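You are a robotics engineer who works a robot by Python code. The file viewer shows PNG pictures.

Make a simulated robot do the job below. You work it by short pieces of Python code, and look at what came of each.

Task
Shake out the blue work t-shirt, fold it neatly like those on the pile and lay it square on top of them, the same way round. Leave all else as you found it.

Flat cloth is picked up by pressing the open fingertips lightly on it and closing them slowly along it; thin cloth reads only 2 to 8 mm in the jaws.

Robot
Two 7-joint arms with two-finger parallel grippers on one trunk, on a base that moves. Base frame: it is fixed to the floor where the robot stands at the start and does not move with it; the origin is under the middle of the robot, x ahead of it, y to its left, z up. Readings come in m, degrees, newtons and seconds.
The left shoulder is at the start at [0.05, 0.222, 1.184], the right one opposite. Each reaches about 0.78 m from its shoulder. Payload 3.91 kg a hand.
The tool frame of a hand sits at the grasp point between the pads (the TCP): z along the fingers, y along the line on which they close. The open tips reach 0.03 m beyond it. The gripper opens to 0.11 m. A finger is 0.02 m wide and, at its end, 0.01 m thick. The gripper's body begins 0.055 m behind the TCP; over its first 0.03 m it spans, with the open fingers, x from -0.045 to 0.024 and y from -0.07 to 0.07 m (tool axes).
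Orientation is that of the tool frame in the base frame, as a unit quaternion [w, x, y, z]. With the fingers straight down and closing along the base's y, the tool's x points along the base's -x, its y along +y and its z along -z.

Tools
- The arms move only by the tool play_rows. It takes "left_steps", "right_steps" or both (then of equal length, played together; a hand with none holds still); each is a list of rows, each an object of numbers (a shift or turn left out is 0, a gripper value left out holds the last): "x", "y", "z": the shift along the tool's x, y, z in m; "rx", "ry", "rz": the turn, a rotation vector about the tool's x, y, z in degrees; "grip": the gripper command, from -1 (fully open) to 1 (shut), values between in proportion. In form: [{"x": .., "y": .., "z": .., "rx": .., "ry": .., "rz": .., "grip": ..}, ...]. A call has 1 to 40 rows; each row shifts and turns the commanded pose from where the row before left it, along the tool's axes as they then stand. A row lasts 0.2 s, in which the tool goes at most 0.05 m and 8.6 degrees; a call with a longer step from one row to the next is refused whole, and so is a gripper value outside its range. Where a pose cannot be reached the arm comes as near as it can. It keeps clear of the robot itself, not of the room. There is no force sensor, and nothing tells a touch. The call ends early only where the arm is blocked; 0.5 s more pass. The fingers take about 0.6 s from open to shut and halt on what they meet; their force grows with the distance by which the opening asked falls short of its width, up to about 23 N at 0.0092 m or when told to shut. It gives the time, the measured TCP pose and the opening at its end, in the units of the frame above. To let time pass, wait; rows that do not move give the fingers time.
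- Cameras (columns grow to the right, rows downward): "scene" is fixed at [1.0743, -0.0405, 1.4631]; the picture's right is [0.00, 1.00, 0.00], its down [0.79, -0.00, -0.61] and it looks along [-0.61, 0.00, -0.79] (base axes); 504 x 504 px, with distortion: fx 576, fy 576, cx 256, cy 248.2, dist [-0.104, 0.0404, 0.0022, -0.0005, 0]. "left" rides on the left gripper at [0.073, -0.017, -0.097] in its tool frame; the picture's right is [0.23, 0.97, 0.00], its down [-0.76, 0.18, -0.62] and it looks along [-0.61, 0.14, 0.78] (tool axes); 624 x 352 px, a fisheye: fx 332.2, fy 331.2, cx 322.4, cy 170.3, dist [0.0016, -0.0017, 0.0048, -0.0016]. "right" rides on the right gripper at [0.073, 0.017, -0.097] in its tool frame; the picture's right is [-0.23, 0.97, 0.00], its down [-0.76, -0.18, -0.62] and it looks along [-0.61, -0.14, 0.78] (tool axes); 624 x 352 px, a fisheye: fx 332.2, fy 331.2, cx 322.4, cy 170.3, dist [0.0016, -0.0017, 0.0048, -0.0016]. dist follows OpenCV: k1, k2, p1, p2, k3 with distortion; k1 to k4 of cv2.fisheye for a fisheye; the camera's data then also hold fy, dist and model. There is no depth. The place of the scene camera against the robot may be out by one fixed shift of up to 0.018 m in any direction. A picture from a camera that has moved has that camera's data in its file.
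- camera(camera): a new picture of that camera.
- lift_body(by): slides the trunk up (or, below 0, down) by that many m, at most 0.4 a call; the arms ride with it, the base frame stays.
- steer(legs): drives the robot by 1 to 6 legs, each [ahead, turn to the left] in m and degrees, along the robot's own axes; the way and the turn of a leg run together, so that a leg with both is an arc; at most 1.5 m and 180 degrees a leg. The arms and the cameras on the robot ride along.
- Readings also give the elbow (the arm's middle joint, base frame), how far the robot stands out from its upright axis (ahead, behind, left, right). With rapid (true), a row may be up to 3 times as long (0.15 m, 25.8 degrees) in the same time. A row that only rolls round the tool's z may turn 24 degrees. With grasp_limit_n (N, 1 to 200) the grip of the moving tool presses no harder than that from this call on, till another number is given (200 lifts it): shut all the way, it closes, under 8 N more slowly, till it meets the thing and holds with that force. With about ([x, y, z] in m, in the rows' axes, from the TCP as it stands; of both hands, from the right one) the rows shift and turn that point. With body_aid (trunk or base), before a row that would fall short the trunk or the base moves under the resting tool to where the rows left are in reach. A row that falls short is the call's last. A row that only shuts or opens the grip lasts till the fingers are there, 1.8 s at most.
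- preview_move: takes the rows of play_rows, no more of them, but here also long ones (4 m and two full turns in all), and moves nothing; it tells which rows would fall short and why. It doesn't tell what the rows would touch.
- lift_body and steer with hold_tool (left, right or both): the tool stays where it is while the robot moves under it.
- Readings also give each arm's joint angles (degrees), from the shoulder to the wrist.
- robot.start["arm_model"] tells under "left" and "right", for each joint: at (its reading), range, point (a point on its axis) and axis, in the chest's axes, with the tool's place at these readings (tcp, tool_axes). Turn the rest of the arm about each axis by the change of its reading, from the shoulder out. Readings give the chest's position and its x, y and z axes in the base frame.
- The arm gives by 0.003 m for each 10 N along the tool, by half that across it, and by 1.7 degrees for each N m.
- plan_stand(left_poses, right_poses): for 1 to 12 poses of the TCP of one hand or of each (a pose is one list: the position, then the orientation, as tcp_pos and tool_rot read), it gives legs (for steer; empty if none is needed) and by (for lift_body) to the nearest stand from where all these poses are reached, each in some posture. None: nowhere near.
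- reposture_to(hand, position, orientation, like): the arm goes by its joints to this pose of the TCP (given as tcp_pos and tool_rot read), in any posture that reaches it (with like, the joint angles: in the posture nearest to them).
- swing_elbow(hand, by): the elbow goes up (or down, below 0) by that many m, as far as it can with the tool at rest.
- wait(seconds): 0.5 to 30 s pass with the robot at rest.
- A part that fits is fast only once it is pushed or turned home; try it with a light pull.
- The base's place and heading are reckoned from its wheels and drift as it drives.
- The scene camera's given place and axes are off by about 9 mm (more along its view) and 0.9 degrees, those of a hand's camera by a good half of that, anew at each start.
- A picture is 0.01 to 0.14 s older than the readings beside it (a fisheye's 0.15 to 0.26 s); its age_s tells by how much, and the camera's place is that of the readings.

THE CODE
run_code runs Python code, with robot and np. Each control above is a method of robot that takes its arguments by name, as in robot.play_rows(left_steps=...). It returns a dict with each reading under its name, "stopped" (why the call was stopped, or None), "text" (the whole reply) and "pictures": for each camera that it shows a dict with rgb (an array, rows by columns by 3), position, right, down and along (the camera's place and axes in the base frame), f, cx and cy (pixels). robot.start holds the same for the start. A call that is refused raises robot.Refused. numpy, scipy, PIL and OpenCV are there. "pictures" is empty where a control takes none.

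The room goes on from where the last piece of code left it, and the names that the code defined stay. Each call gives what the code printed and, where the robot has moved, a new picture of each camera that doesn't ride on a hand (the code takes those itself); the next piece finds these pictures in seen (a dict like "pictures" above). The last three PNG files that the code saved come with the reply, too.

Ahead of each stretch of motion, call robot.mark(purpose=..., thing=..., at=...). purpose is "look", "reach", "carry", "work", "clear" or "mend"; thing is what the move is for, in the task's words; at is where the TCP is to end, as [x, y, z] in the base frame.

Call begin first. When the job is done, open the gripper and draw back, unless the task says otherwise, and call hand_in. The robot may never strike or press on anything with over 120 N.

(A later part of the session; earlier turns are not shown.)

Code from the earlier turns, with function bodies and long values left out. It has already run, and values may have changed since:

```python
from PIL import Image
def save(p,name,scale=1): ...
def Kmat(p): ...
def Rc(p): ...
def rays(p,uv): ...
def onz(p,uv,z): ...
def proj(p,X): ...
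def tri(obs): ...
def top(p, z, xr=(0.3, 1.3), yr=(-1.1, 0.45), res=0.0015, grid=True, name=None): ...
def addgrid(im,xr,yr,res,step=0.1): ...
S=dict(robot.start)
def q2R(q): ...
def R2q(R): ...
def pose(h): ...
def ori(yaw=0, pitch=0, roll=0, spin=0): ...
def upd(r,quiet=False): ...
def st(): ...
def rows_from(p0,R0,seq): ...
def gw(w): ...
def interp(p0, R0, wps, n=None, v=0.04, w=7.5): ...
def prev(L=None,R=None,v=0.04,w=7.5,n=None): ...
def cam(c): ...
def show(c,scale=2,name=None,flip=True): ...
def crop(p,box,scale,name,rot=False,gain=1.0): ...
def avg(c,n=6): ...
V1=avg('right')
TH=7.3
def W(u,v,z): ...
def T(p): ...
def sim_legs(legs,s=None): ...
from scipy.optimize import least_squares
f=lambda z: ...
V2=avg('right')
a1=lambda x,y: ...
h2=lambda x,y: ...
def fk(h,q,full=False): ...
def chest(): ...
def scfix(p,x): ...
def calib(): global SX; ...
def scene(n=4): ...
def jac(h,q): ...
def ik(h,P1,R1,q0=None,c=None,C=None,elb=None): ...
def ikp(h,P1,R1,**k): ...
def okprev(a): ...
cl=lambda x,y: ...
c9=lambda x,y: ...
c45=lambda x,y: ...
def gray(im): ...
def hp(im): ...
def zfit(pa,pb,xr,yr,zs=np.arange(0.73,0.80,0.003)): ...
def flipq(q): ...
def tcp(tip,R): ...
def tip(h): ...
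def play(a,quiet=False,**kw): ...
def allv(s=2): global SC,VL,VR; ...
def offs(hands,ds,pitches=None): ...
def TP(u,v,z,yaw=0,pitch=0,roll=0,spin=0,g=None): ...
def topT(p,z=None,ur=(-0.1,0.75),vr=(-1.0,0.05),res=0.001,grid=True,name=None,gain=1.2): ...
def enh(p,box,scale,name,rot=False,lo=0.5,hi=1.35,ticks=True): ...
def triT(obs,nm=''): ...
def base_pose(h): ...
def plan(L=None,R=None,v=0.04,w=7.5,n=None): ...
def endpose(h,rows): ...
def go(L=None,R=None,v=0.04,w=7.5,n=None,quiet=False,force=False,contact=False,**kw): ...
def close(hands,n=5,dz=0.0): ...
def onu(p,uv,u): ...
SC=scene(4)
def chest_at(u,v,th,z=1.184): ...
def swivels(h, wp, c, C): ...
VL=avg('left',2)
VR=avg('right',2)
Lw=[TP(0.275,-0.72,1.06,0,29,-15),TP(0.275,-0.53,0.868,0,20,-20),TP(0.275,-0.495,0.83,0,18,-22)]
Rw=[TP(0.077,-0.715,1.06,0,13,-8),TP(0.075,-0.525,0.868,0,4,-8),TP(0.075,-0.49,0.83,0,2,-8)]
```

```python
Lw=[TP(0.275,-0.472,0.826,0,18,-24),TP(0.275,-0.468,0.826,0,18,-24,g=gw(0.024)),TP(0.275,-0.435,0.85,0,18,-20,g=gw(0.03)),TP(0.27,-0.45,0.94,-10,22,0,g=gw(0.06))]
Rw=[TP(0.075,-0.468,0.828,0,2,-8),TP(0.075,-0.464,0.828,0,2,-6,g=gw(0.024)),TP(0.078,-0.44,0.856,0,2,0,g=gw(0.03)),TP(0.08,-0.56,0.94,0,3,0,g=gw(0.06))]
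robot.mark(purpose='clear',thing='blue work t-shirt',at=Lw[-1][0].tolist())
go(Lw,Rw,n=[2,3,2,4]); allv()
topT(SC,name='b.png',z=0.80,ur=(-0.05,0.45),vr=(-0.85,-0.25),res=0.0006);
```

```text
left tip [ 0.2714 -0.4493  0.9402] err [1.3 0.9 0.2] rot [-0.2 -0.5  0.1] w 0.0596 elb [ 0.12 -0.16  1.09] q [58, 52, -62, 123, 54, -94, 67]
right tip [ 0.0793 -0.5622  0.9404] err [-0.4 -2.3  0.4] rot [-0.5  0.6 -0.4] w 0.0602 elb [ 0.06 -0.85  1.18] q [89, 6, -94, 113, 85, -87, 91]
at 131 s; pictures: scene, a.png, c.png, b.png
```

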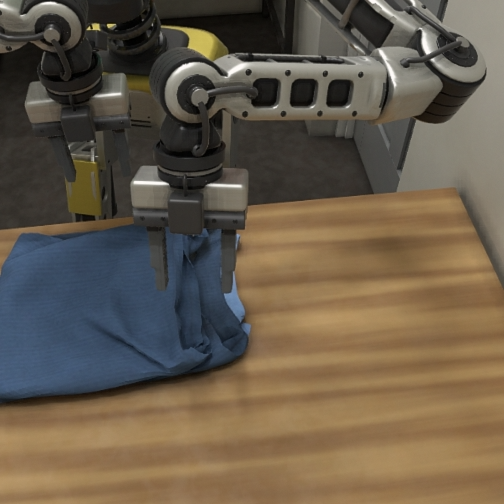

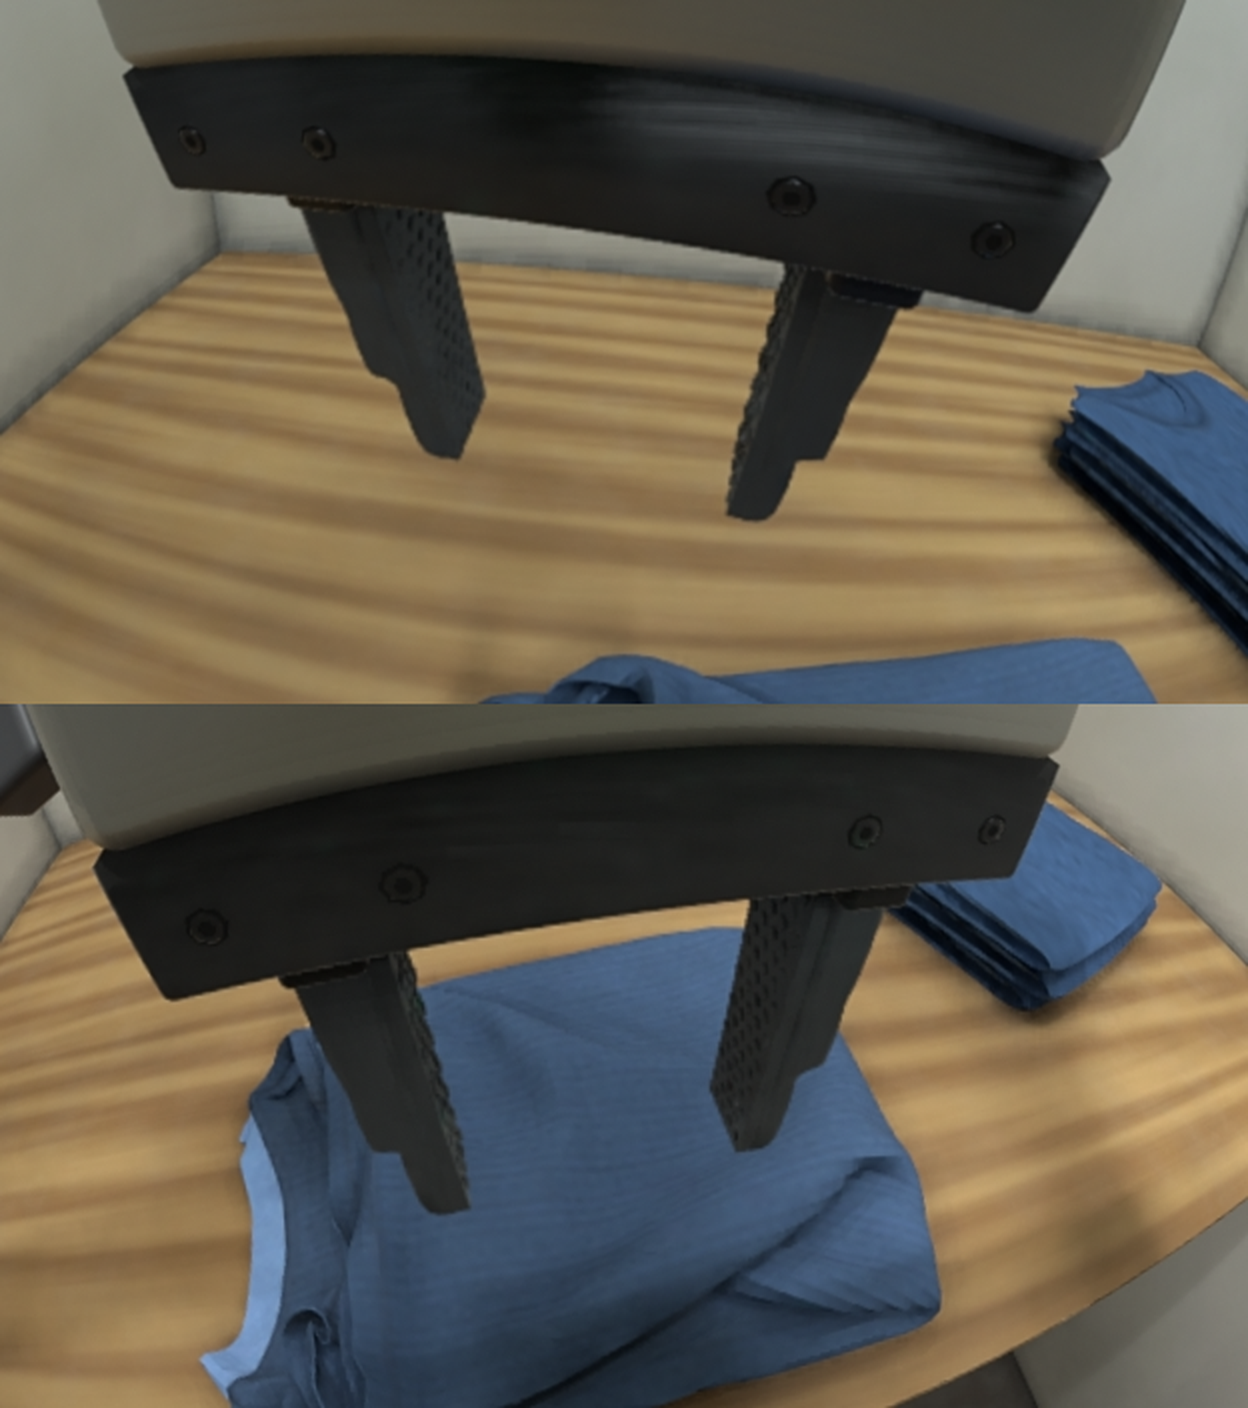

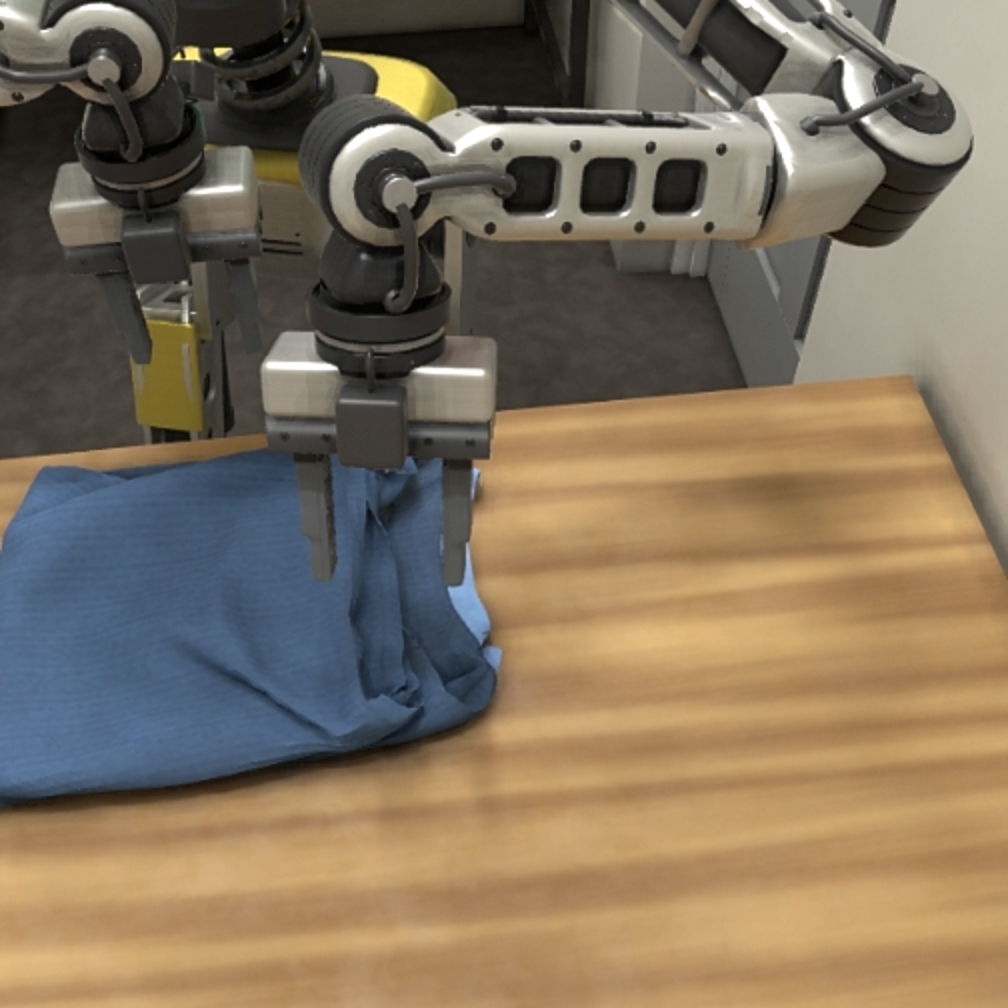

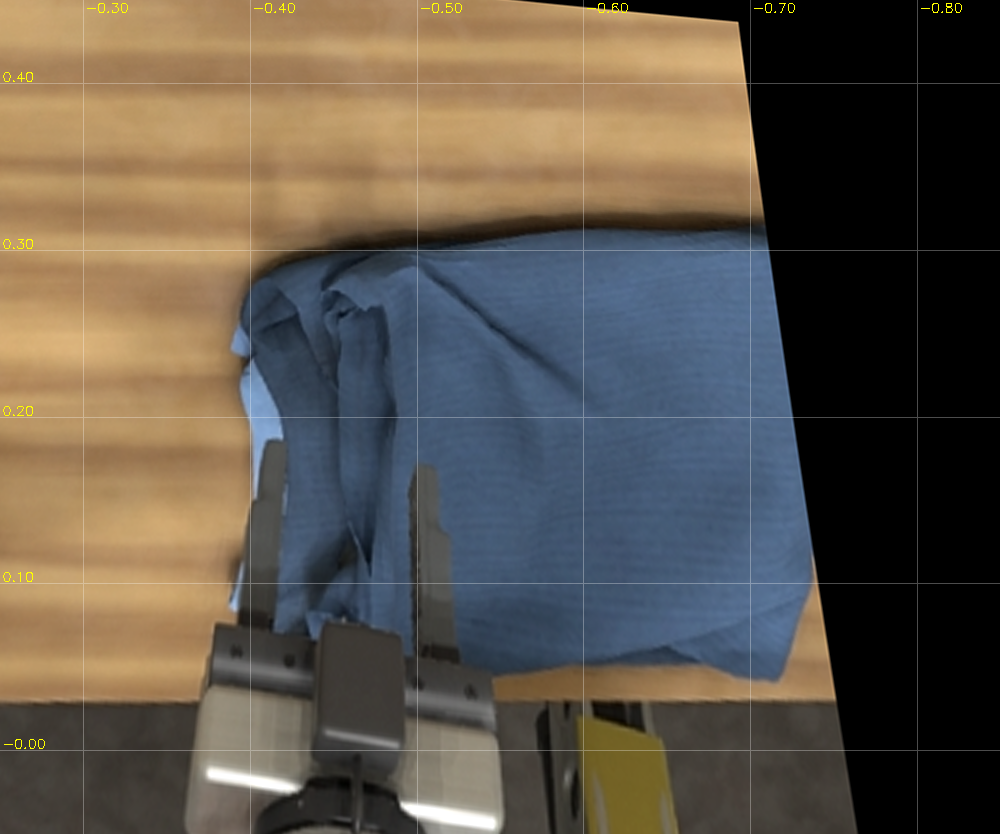

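```python
VRf=VR; 
def rf(p):
    c,C=chest(); return C.T@(np.array(p)-c)
pts=[(rf(tip('left'))[:2],0.11),(rf(S['left_elbow'])[:2],0.07),(rf(tip('right'))[:2],0.11),(rf(S['right_elbow'])[:2],0.07),(np.array([0.05,-0.222]),0.08),(np.array([0.05,0.222]),0.08)]
print(pts)
cT=T(np.array(S['chest position'])); th0=np.degrees(np.arctan2(S['chest axes'][0][1],S['chest axes'][0][0]))-TH
s0=[cT[0],cT[1],th0]; print(s0)
def trace(legs):
    s=list(s0); out=[]
    for a,t in legs:
        for k in range(1,21): out.append(sim_legs([[a*k/20,t*k/20]],s))
        s=list(out[-1])
    return np.array(out)
goal=np.array([-0.195,-0.84,6])
for a1,t1,a3 in[(-0.12,-40,0.12),(-0.16,-45,0.15),(-0.10,-55,0.10),(-0.2,-40,0.2)]:
    mk=lambda z:[[a1,t1],[z[0],z[1]],[a3,goal[2]-th0-t1-z[1]]]
    z=least_squares(lambda z:trace(mk(z))[-1][:2]-goal[:2],[0.3,-10]).x
    tr_=trace(mk(z)); h=np.radians(tr_[:,2])
    cl_=[(tr_[:,1]+p[0]*np.sin(h)+p[1]*np.cos(h)-r).min()+1.29 for p,r in pts]
    print(np.round(mk(z),3).tolist(),'max u',tr_[:,0].max().round(3),'min heading',tr_[:,2].min().round(0),'wall gaps',np.round(cl_,2))
topT(VR,z=0.80,ur=(0.0,0.4),vr=(-0.85,-0.3),res=0.0006,name='a.png');
```

```text
[(array([0.44511536, 0.20931946]), 0.11), (array([0.21933724, 0.4422882 ]), 0.07), (array([0.2911246 , 0.04833585]), 0.11), (array([ 0.34860157, -0.23598188]), 0.07), (array([ 0.05 , -0.222]), 0.08), (array([0.05 , 0.222]), 0.08)]
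[np.float64(-0.21389058160096103), np.float64(-0.5293124494118787), np.float64(-15.816600526769545)]
[[-0.12, -40.0], [0.315, -50.03], [0.12, 111.847]] max u -0.195 min heading -106.0 wall gaps [-0.07  0.13  0.11 -0.02  0.14  0.34]
[[-0.16, -45.0], [0.323, -39.166], [0.15, 105.983]] max u -0.195 min heading -100.0 wall gaps [-0.04  0.18  0.13 -0.01  0.14  0.38]
[[-0.1, -55.0], [0.318, -27.807], [0.1, 104.624]] max u -0.195 min heading -99.0 wall gaps [-0.07  0.16  0.1  -0.02  0.14  0.35]
[[-0.2, -40.0], [0.313, -45.122], [0.2, 106.939]] max u -0.195 min heading -101.0 wall gaps [-0.01  0.21  0.15 -0.    0.14  0.41]
at 131 s; pictures: a.png
```

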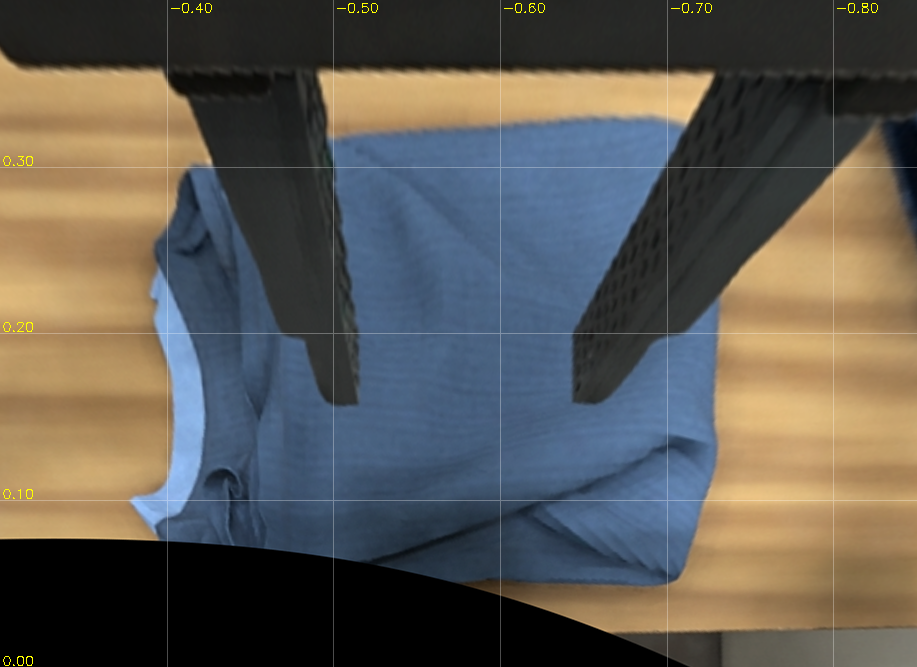

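```python
from scipy.optimize import minimize
def gaps(legs):
    tr_=trace(legs); h=np.radians(tr_[:,2]); R_=[];L_=[]
    for p,r in pts:
        uu=tr_[:,0]+p[0]*np.cos(h)-p[1]*np.sin(h); vv=tr_[:,1]+p[0]*np.sin(h)+p[1]*np.cos(h)
        R_.append((vv-r).min()+1.29)
        L_.append(np.minimum(np.hypot(np.maximum(-0.28-uu,0),np.maximum(-0.012-vv,0))-r,0.1-vv-r).min())
    return tr_,min(R_),min(L_)
mk=lambda z:[[z[0],z[1]*100],[z[2],z[3]*100],[z[4],goal[2]-th0-100*(z[1]+z[3])]]
def cost(z):
    l=mk(z); tr_,gr,gl=gaps(l)
    return sum(abs(a)+abs(t)/250 for a,t in l)+2000*np.sum((tr_[-1][:2]-goal[:2])**2)+2000*(max(0,0.06-gr)**2+max(0,0.06-gl)**2+max(0,tr_[:,0].max()+0.19)**2)
best=None
for z0 in([-0.35,-0.3,0.3,-0.1,0.2],[-0.3,0.3,0,-0.7,0.45],[-0.35,0.4,-0.05,-0.8,0.45]):
    s=minimize(cost,z0,method='Nelder-Mead',options=dict(maxiter=1500,xatol=1e-3,fatol=1e-4))
    tr_,gr,gl=gaps(mk(s.x)); print(round(s.fun,3),np.round(mk(s.x),3).tolist(),tr_[-1].round(3),round(gr,3),round(gl,3),'min u',tr_[:,0].min().round(2))
```

```text
2.687 [[-0.587, -79.737], [0.471, 9.706], [0.481, 91.848]] [-0.194 -0.83   6.   ] 0.05 0.064 min u -0.53
18.136 [[-0.632, -22.164], [0.0, -59.509], [0.953, 103.489]] [-0.195 -0.839  6.   ] 0.066 -0.029 min u -0.78
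17.871 [[-0.816, -17.377], [0.59, -30.59], [0.453, 69.783]] [-0.195 -0.834  6.   ] 0.055 -0.028 min u -0.95
at 131 s; pictures: none, as the robot has not moved
```

```python
def RP(x,y,z,yaw=0,pitch=0,roll=0,g=None):
    c,C=chest(); th=np.degrees(np.arctan2(C[1,0],C[0,0])); R=ori(th+yaw,pitch,roll); p=c+C@np.array([x,y,0]); p[2]=z
    return (tcp(p,R),R,g)
Lw=[RP(0.44,0.135,0.93,-3,12)]; Rw=[RP(0.245,0.11,0.90,-3,-2,8)]
robot.mark(purpose='reach',thing='blue work t-shirt',at=TP(0.27,-0.72,0.90,0,12)[0].tolist())
go(Lw,Rw); print(S['stands out'])
pts=[(rf(tip('left'))[:2],0.07),(rf(S['left_elbow'])[:2],0.07),(rf(tip('right'))[:2],0.09),(rf(S['right_elbow'])[:2],0.07),(np.array([0.05,-0.222]),0.08),(np.array([0.05,0.222]),0.08)]
cT=T(np.array(S['chest position'])); th0=np.degrees(np.arctan2(S['chest axes'][0][1],S['chest axes'][0][0]))-TH
s0=[cT[0],cT[1],th0]
goal=np.array([-0.195,-0.82,3])
for a1,t1,a3 in[(-0.10,-60,0.13),(-0.13,-62,0.14),(-0.16,-60,0.16)]:
    mk=lambda z:[[a1,t1],[z[0],z[1]],[a3,goal[2]-th0-t1-z[1]]]
    z=least_squares(lambda z:trace(mk(z))[-1][:2]-goal[:2],[0.3,-10]).x
    tr_,gr,gl=gaps(mk(z)); print(np.round(mk(z),3).tolist(),'max u',tr_[:,0].max().round(3),'min heading',tr_[:,2].min().round(0),round(gr,3),round(gl,3))
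```

```text
left tip [ 0.2458 -0.5188  0.931 ] err [-0.5  0.5  1. ] rot [ 0.2  0.3 -0. ] w 0.0596 elb [ 0.15 -0.23  1.07] q [62, 38, -64, 113, 62, -100, 62]
right tip [ 0.0527 -0.4898  0.9   ] err [ 0.9  0.6 -0. ] rot [ 0.2 -0.3  0.2] w 0.0602 elb [ 0.06 -0.81  1.13] q [80, -2, -96, 110, 77, -80, 116]
[0.466, 0.293, 0.458, 0.293]
[[-0.1, -60.0], [0.277, -23.994], [0.13, 102.811]] max u -0.195 min heading -100.0 0.028 0.162
[[-0.13, -62.0], [0.294, -17.284], [0.14, 98.101]] max u -0.195 min heading -95.0 0.039 0.162
[[-0.16, -60.0], [0.302, -18.261], [0.16, 97.077]] max u -0.195 min heading -94.0 0.046 0.161
at 132 s; pictures: scene
```

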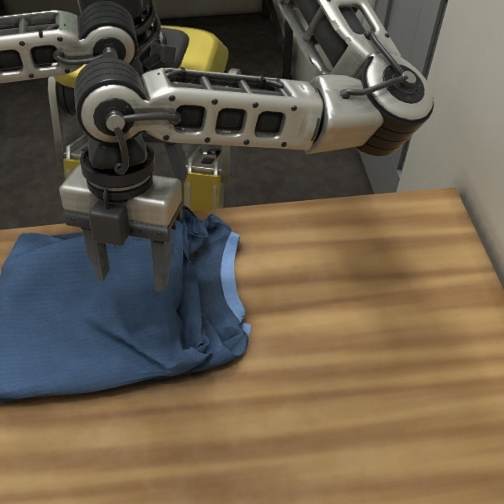

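```python
legs=[[float(a),float(t)] for a,t in mk(z)]
r=upd(robot.steer(legs=legs)); print([l for l in r['text'].split('\n') if not l.startswith(('left_','right_'))])
print(T(np.array(S['chest position'])),np.degrees(np.arctan2(S['chest axes'][0][1],S['chest axes'][0][0]))-TH,T(tip('left')),T(tip('right')))
allv()
i1=topT(VR,z=0.80,ur=(-0.04,0.75),vr=(-1.3,-0.35),res=0.0015); i2=topT(VL,z=0.80,ur=(-0.04,0.75),vr=(-1.3,-0.35),res=0.0015)
Image.fromarray(np.hstack([i2,i1])).save('b.png')
```

```text
t 141.1 stopped None
  left [ 0.7306 -0.3237  0.9614] z [ 0.2   0.02 -0.98] y [-0.14  0.99 -0.  ] w 0.0596 elb [ 0.52 -0.1   1.08] q [62, 38, -64, 113, 62, -100, 62]
  right [ 0.5532 -0.385   0.9298] z [-0.05  0.13 -0.99] y [-0.13  0.98  0.14] w 0.0602 elb [ 0.71 -0.66  1.13] q [80, -2, -96, 110, 77, -80, 116]
  base [0.3306, -0.5377, 11.0] chest [0.3309, -0.5403, 1.183] out [0.465, 0.293, 0.459, 0.293]
['time: 141.1', 'trunk travel left (down, up): [-0.426, 0.057]', 'robot x, y, heading: [0.3306, -0.5377, 11.0]', 'stands out: [0.465, 0.293, 0.459, 0.293]', 'chest position: [0.3309, -0.5403, 1.183]', 'chest axes: [[0.9818, 0.1899, 0.0003], [-0.1899, 0.9818, 0.0], [-0.0002, 0.0, 1.0]]']
[-0.18485005 -0.82046241  1.183     ] 3.646985774876055 [ 0.24528802 -0.65646402  0.93203839] [ 0.0544264  -0.69047565  0.90010968]
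at 141 s; pictures: scene, a.png, c.png, b.png
```

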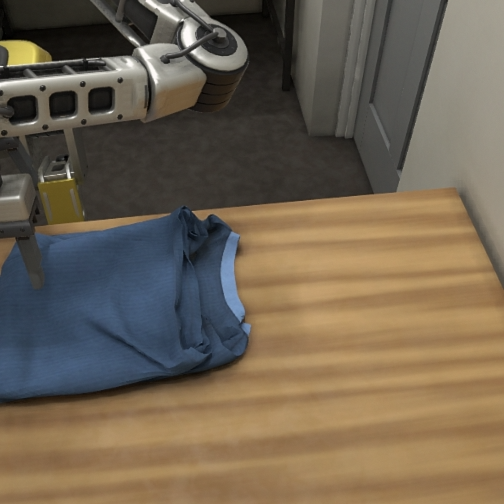

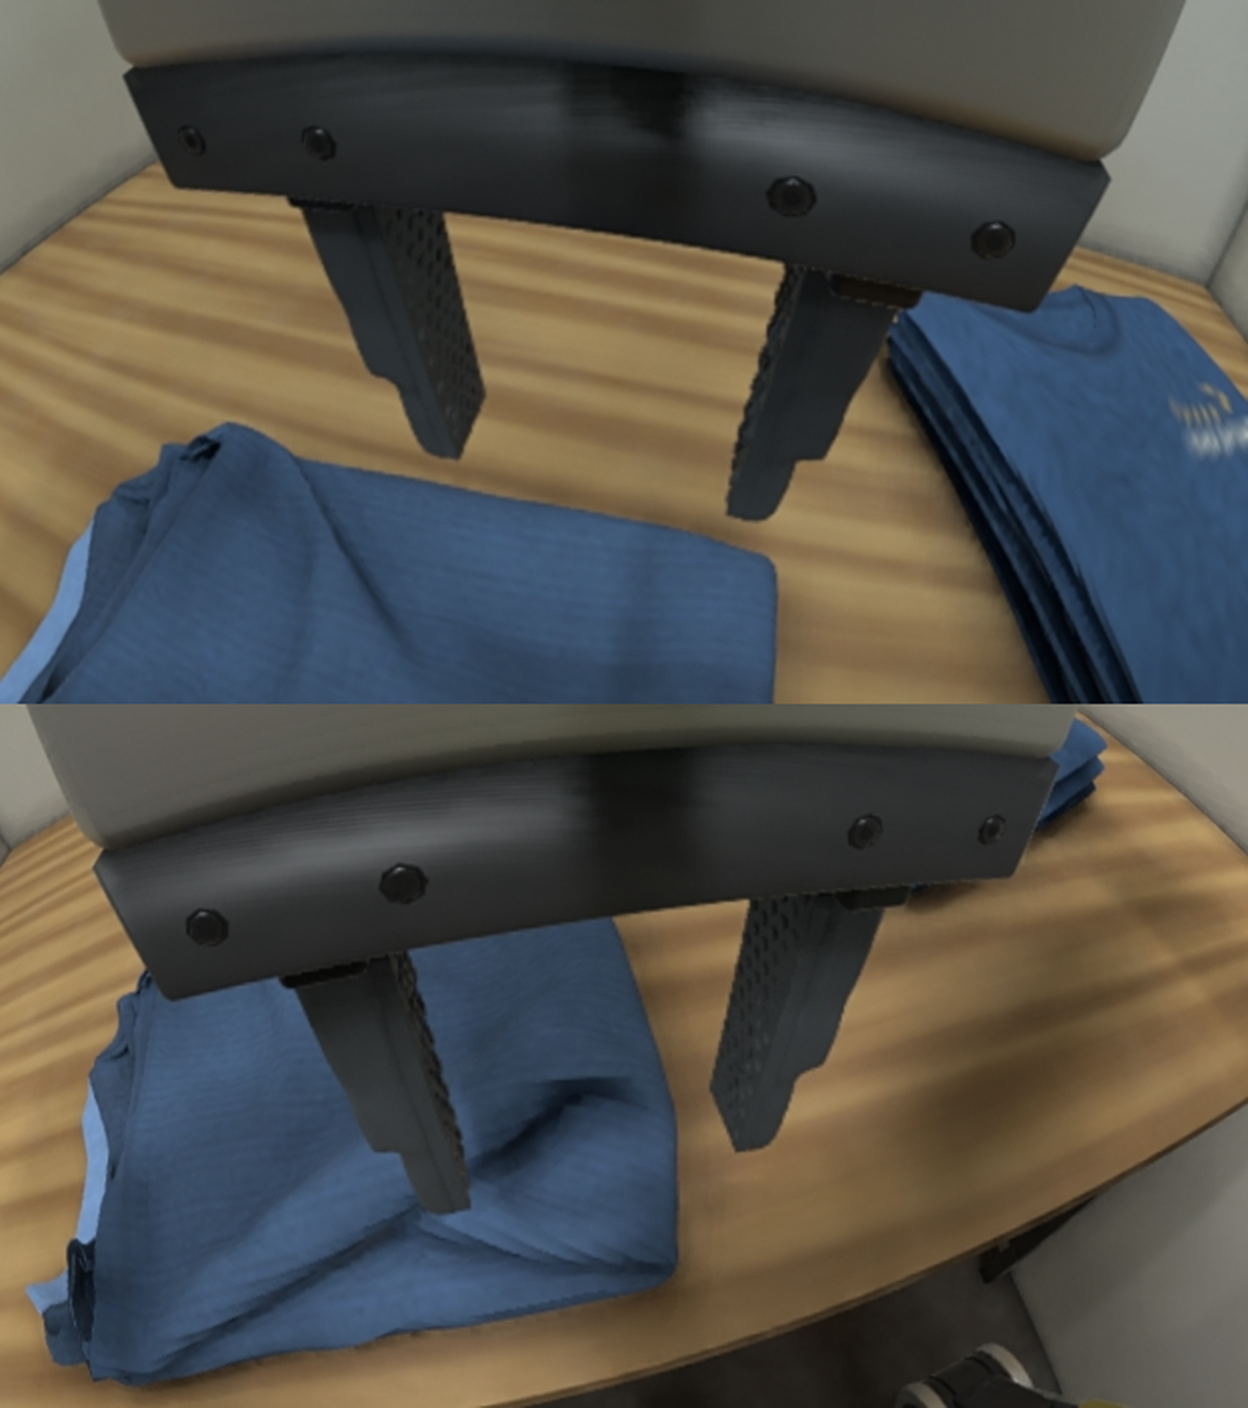

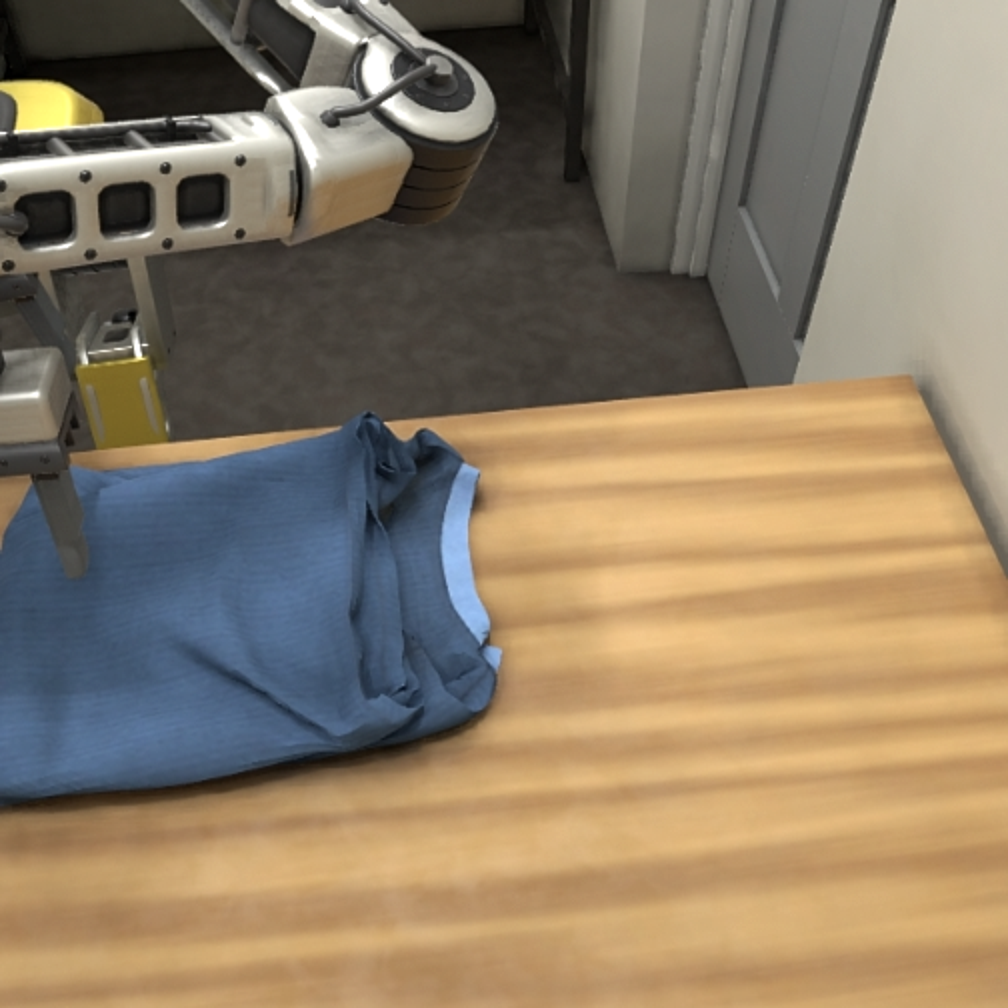

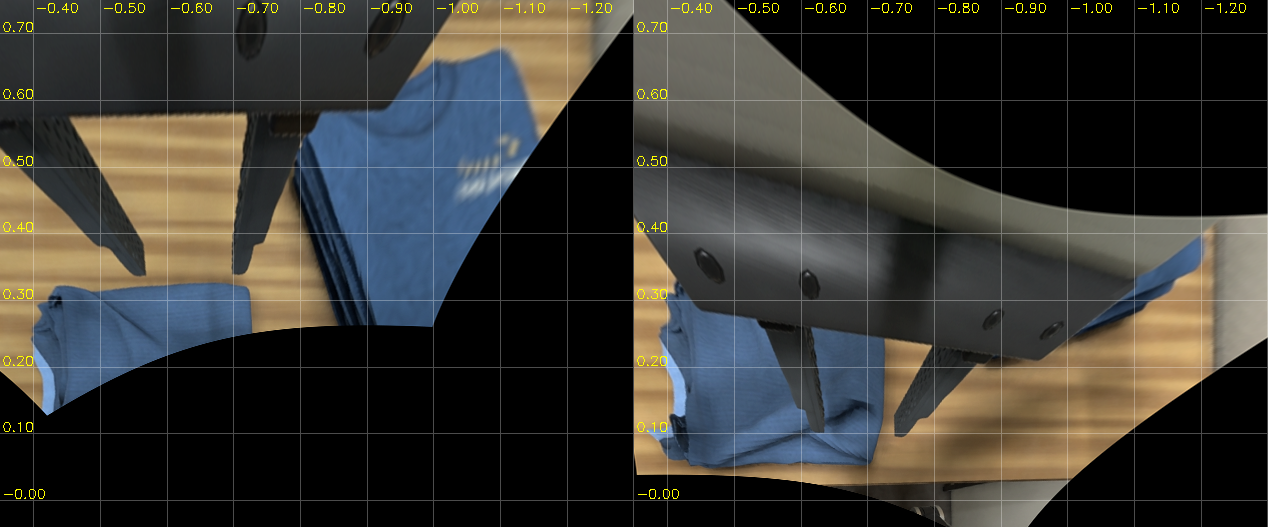

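```python
VLp=avg('left',8); VRp=avg('right',8); SC=scene(6)
pl,Rl=pose('left'); X=pl+Rl.apply([-0.004,0.035,0.03]); print('left finger predicted',proj(SC,X).round(1))
crop(SC,(0,200,100,320),8,'c.png',gain=1.4)
enh(VLp,(0,0,200,230),5,'a.png',rot=True,lo=0.2,hi=1.4)
enh(VRf,(30,180,200,310),7,'b.png',rot=True,lo=0.2,hi=1.4)
```

```text
left finger predicted [[ 42.8 292. ]]
at 141 s; pictures: c.png, a.png, b.png
```

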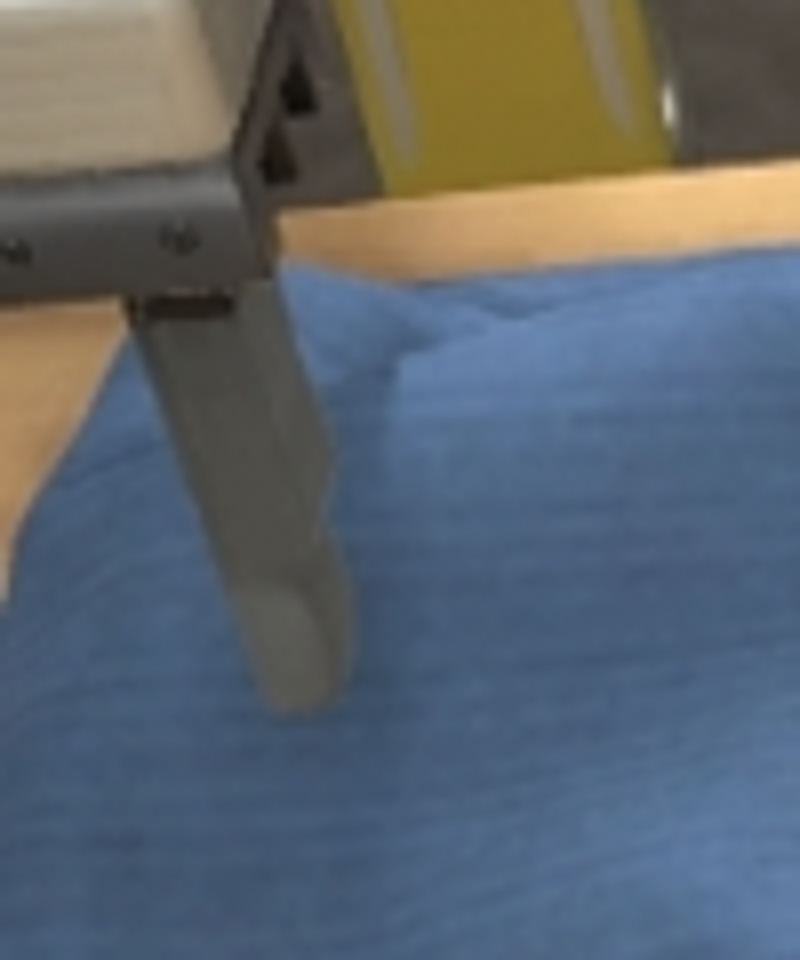

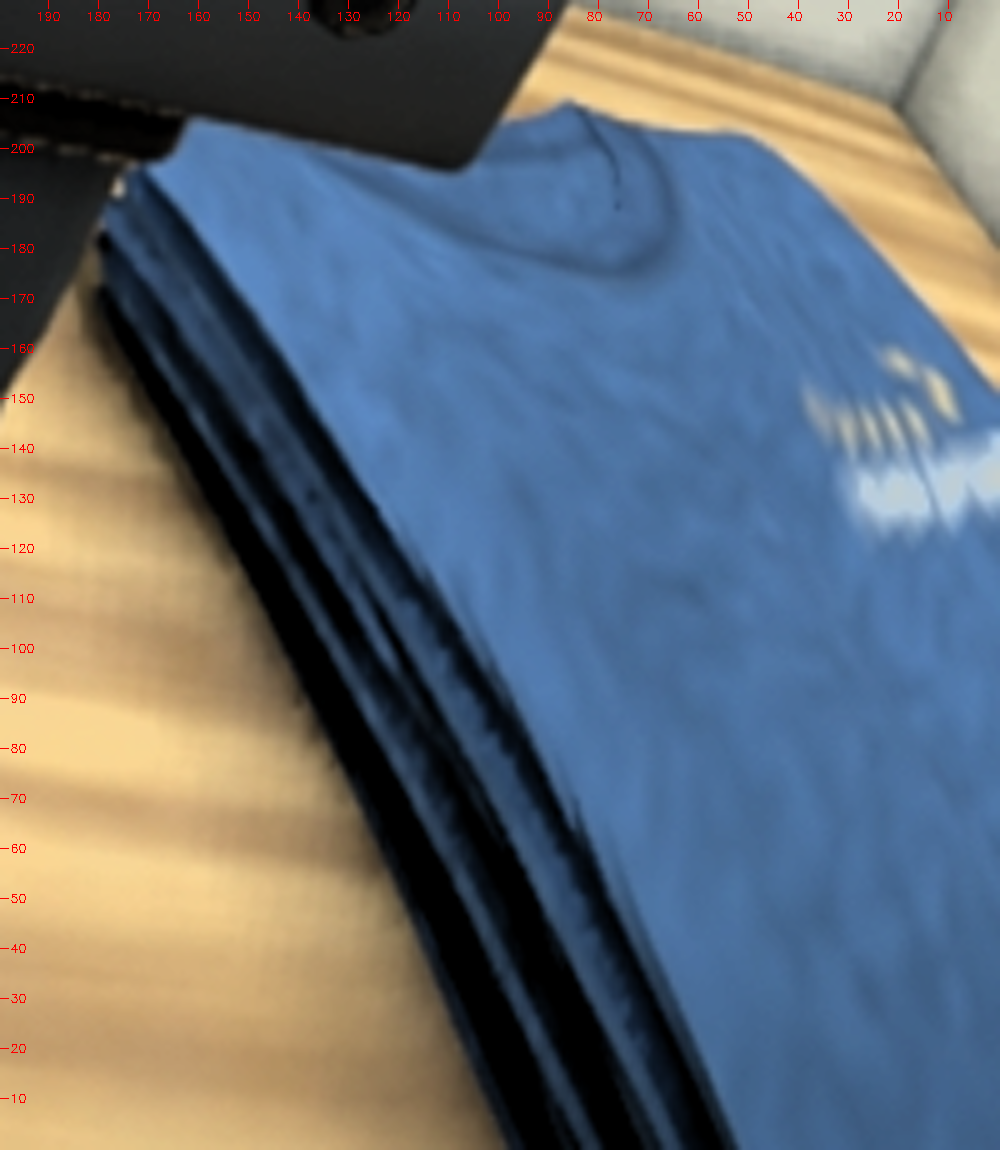

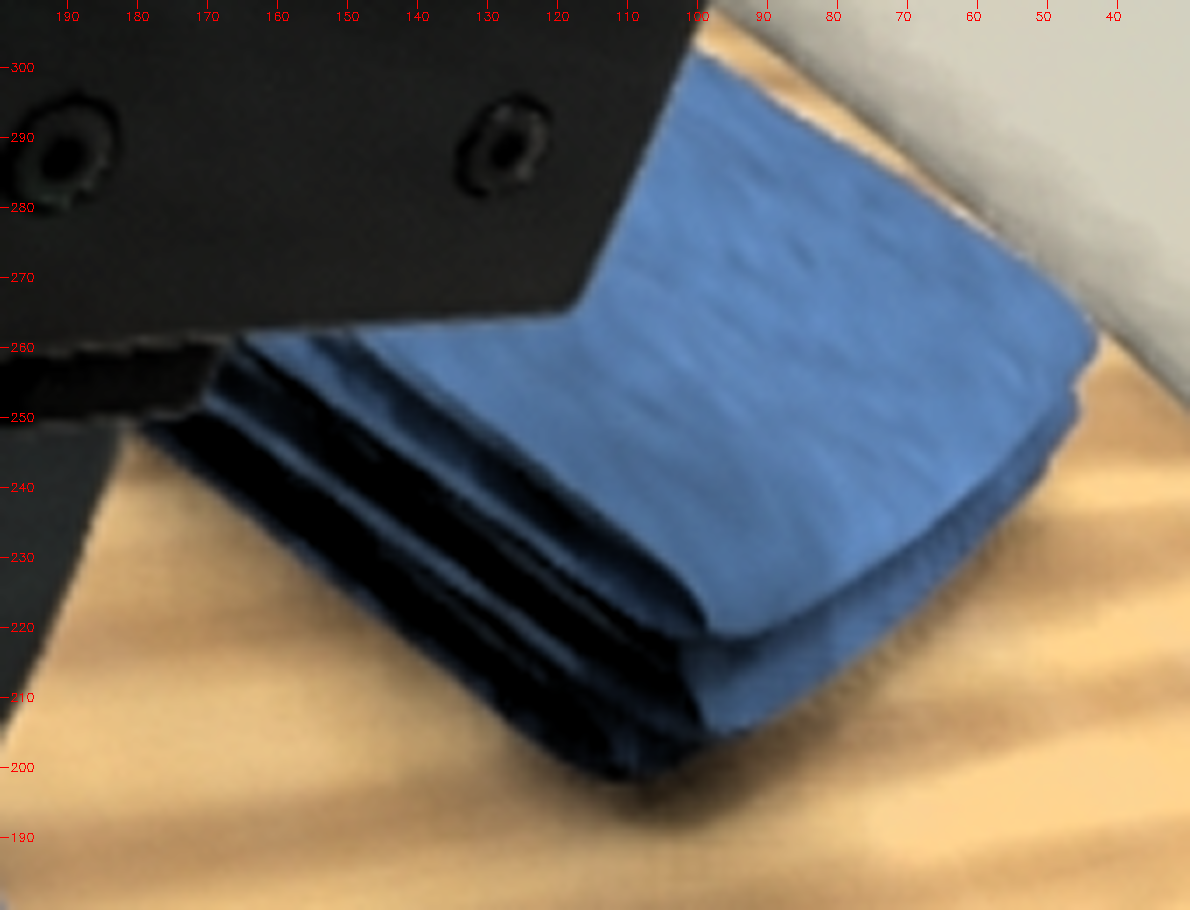

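```python
F={}
F['neckR']=triT([(V1,a1(830,805)),(V2,h2(526,292)),(VLp,(86,209.5))],'neckR')
F['farR']=triT([(V1,a1(690,842)),(V2,h2(458,304)),(VLp,(50,203))],'farR')
F['nearL']=triT([(V1,a1(425,180)),(VRf,(98,219))],'nearL')
F['nearR']=triT([(V1,a1(80,528)),(V2,h2(215,97)),(VRf,(42.5,261))],'nearR')
F['farL']=triT([(V1,a1(1105,615)),(V2,h2(689,183)),(VLp,(172,197))],'farL')
F['neckL']=triT([(V1,a1(1055,685)),(V2,h2(648,230))],'neckL')
triT([(V2,h2(396,228)),(VLp,(12,154))],'logo')
for z in(0.825,0.83,0.835,0.84):
    print(z,'left edge',T(onz(VLp,[(170,195),(117,118),(52,0)],z))[:,:2].round(3).tolist(),'right edge',T(onz(VLp,[(45,200),(0,152)],z))[:,:2].round(3).tolist(),'neckR',T(onz(VLp,[(86,209.5)],z))[:,:2].round(3).tolist())
print('bottom left edge',T(onz(VLp,[(180,172),(99,0)],0.785))[:,:2].round(3).tolist(), T(onz(VRf,[(180,249),(118,201),(108,198)],0.785))[:,:2].round(3).tolist())
i1=topT(VRp,z=0.80,ur=(0.0,0.36),vr=(-0.8,-0.55),res=0.0005); i2=topT(VLp,z=0.80,ur=(0.0,0.36),vr=(-0.8,-0.55),res=0.0005)
Image.fromarray(np.hstack([i2,i1])).save('b.png')
```

```text
Traceback (most recent call last):
  File "code60", line 3, in <module>
    F['neckR']=triT([(V1,a1(830,805)),(V2,h2(526,292)),(VLp,(86,209.5))],'neckR')
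                         ~~^^^^^^^^^
TypeError: 'float' object is not callable
at 141 s; pictures: none, as the robot has not moved
```

```python
A1=lambda x,y:(115+x/6-0.5,85+y/6-0.5)
F={}
F['neckR']=triT([(V1,A1(830,805)),(V2,h2(526,292)),(VLp,(86,209.5))],'neckR')
F['farR']=triT([(V1,A1(690,842)),(V2,h2(458,304)),(VLp,(50,203))],'farR')
F['nearL']=triT([(V1,A1(425,180)),(VRf,(98,219))],'nearL')
F['nearR']=triT([(V1,A1(80,528)),(V2,h2(215,97)),(VRf,(42.5,261))],'nearR')
F['farL']=triT([(V1,A1(1105,615)),(V2,h2(689,183)),(VLp,(172,197))],'farL')
F['neckL']=triT([(V1,A1(1055,685)),(V2,h2(648,230))],'neckL')
triT([(V2,h2(396,228)),(VLp,(12,154))],'logo')
for z in(0.825,0.83,0.835,0.84):
    print(z,'left edge',T(onz(VLp,[(170,195),(117,118),(52,0)],z))[:,:2].round(3).tolist(),'right edge',T(onz(VLp,[(45,200),(0,152)],z))[:,:2].round(3).tolist(),'neckR',T(onz(VLp,[(86,209.5)],z))[:,:2].round(3).tolist())
print('bottom left edge',T(onz(VLp,[(180,172),(99,0)],0.785))[:,:2].round(3).tolist(), T(onz(VRf,[(180,249),(118,201),(108,198)],0.785))[:,:2].round(3).tolist())
i1=topT(VRp,z=0.80,ur=(0.0,0.36),vr=(-0.8,-0.55),res=0.0005); i2=topT(VLp,z=0.80,ur=(0.0,0.36),vr=(-0.8,-0.55),res=0.0005)
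Image.fromarray(np.hstack([i2,i1])).save('b.png')
```

```text
neckR [ 0.6159 -0.974   0.82  ] [array([-0.3,  0.3]), array([0.8, 0.2]), array([-0.1, -0.8])]
farR [ 0.6003 -1.0408  0.8338] [array([-0.4,  0.4]), array([1.4, 0.5]), array([-0.5, -1.4])]
nearL [ 0.2199 -0.8976  0.8236] [array([0.3, 0.3]), array([-0.4, -0.5])]
nearR [ 0.3004 -1.1479  0.8259] [array([0. , 0.1]), array([0.3, 0.1]), array([-0.3, -0.3])]
farL [ 0.5128 -0.7923  0.8259] [array([-1. , -1.3]), array([-1. ,  0.1]), array([1.9, 3.2])]
neckL [ 0.5678 -0.8371  0.8169] [array([-0.3, -0.2]), array([0.3, 0.3])]
logo [ 0.4801 -1.0545  0.8369] [array([-0.5, -0.4]), array([0.4, 0.7])]
0.825 left edge [[0.504, -0.797], [0.38, -0.842], [0.251, -0.89]] right edge [[0.619, -1.067], [0.502, -1.11]] neckR [[0.608, -0.968]]
0.83 left edge [[0.495, -0.794], [0.375, -0.838], [0.249, -0.885]] right edge [[0.608, -1.058], [0.494, -1.1]] neckR [[0.598, -0.961]]
0.835 left edge [[0.487, -0.791], [0.369, -0.834], [0.246, -0.88]] right edge [[0.597, -1.049], [0.485, -1.09]] neckR [[0.587, -0.955]]
0.84 left edge [[0.479, -0.788], [0.364, -0.83], [0.244, -0.875]] right edge [[0.586, -1.04], [0.477, -1.08]] neckR [[0.576, -0.948]]
bottom left edge [[0.506, -0.796], [0.27, -0.867]] [[0.346, -0.845], [0.228, -0.885], [0.22, -0.898]]
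at 141 s; pictures: b.png
```

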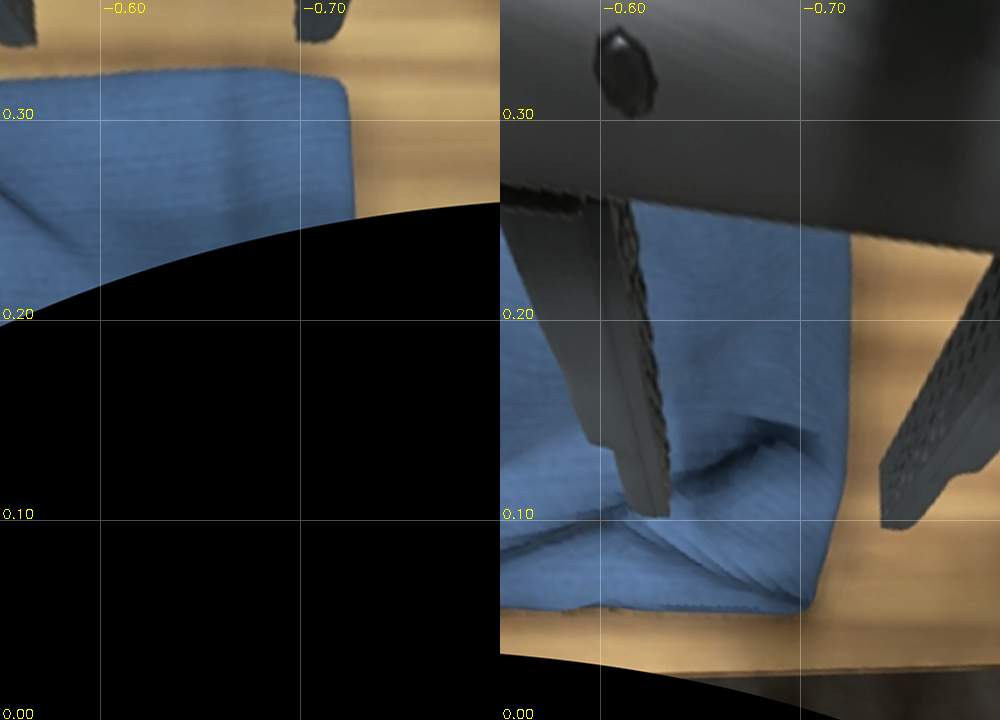

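```python
PN=np.array([0.260,-1.023]); PA=19.4; pa=np.array([np.cos(np.radians(PA)),np.sin(np.radians(PA))]); pb=np.array([-pa[1],pa[0]]); ZP=0.832
Lw=[TP(0.280,-0.709,0.85,0,10,5,g=gw(0.054)),TP(0.283,-0.709,0.7865,0,10,5)]
Rw=[TP(0.085,-0.699,0.85,4,2,5,g=gw(0.054)),TP(0.087,-0.699,0.7865,4,2,5)]
robot.mark(purpose='reach',thing='blue work t-shirt',at=Lw[-1][0].tolist())
go(Lw,Rw,v=0.03,contact=True); allv()
```

```text
left tip [ 0.2834 -0.7072  0.7885] err [0.2 1.8 2. ] rot [-0.3 -0.4  0.3] w 0.0539 elb [ 0.08 -0.49  1.02] q [54, 21, -76, 87, 46, -88, 59]
right tip [ 0.0856 -0.7005  0.7872] err [-1.2 -1.6  0.7] rot [ 0.1  0.4 -0.1] w 0.054 elb [ 0.16 -0.99  1.09] q [72, -3, -109, 98, 66, -71, 106]
at 143 s; pictures: scene, a.png, c.png
```

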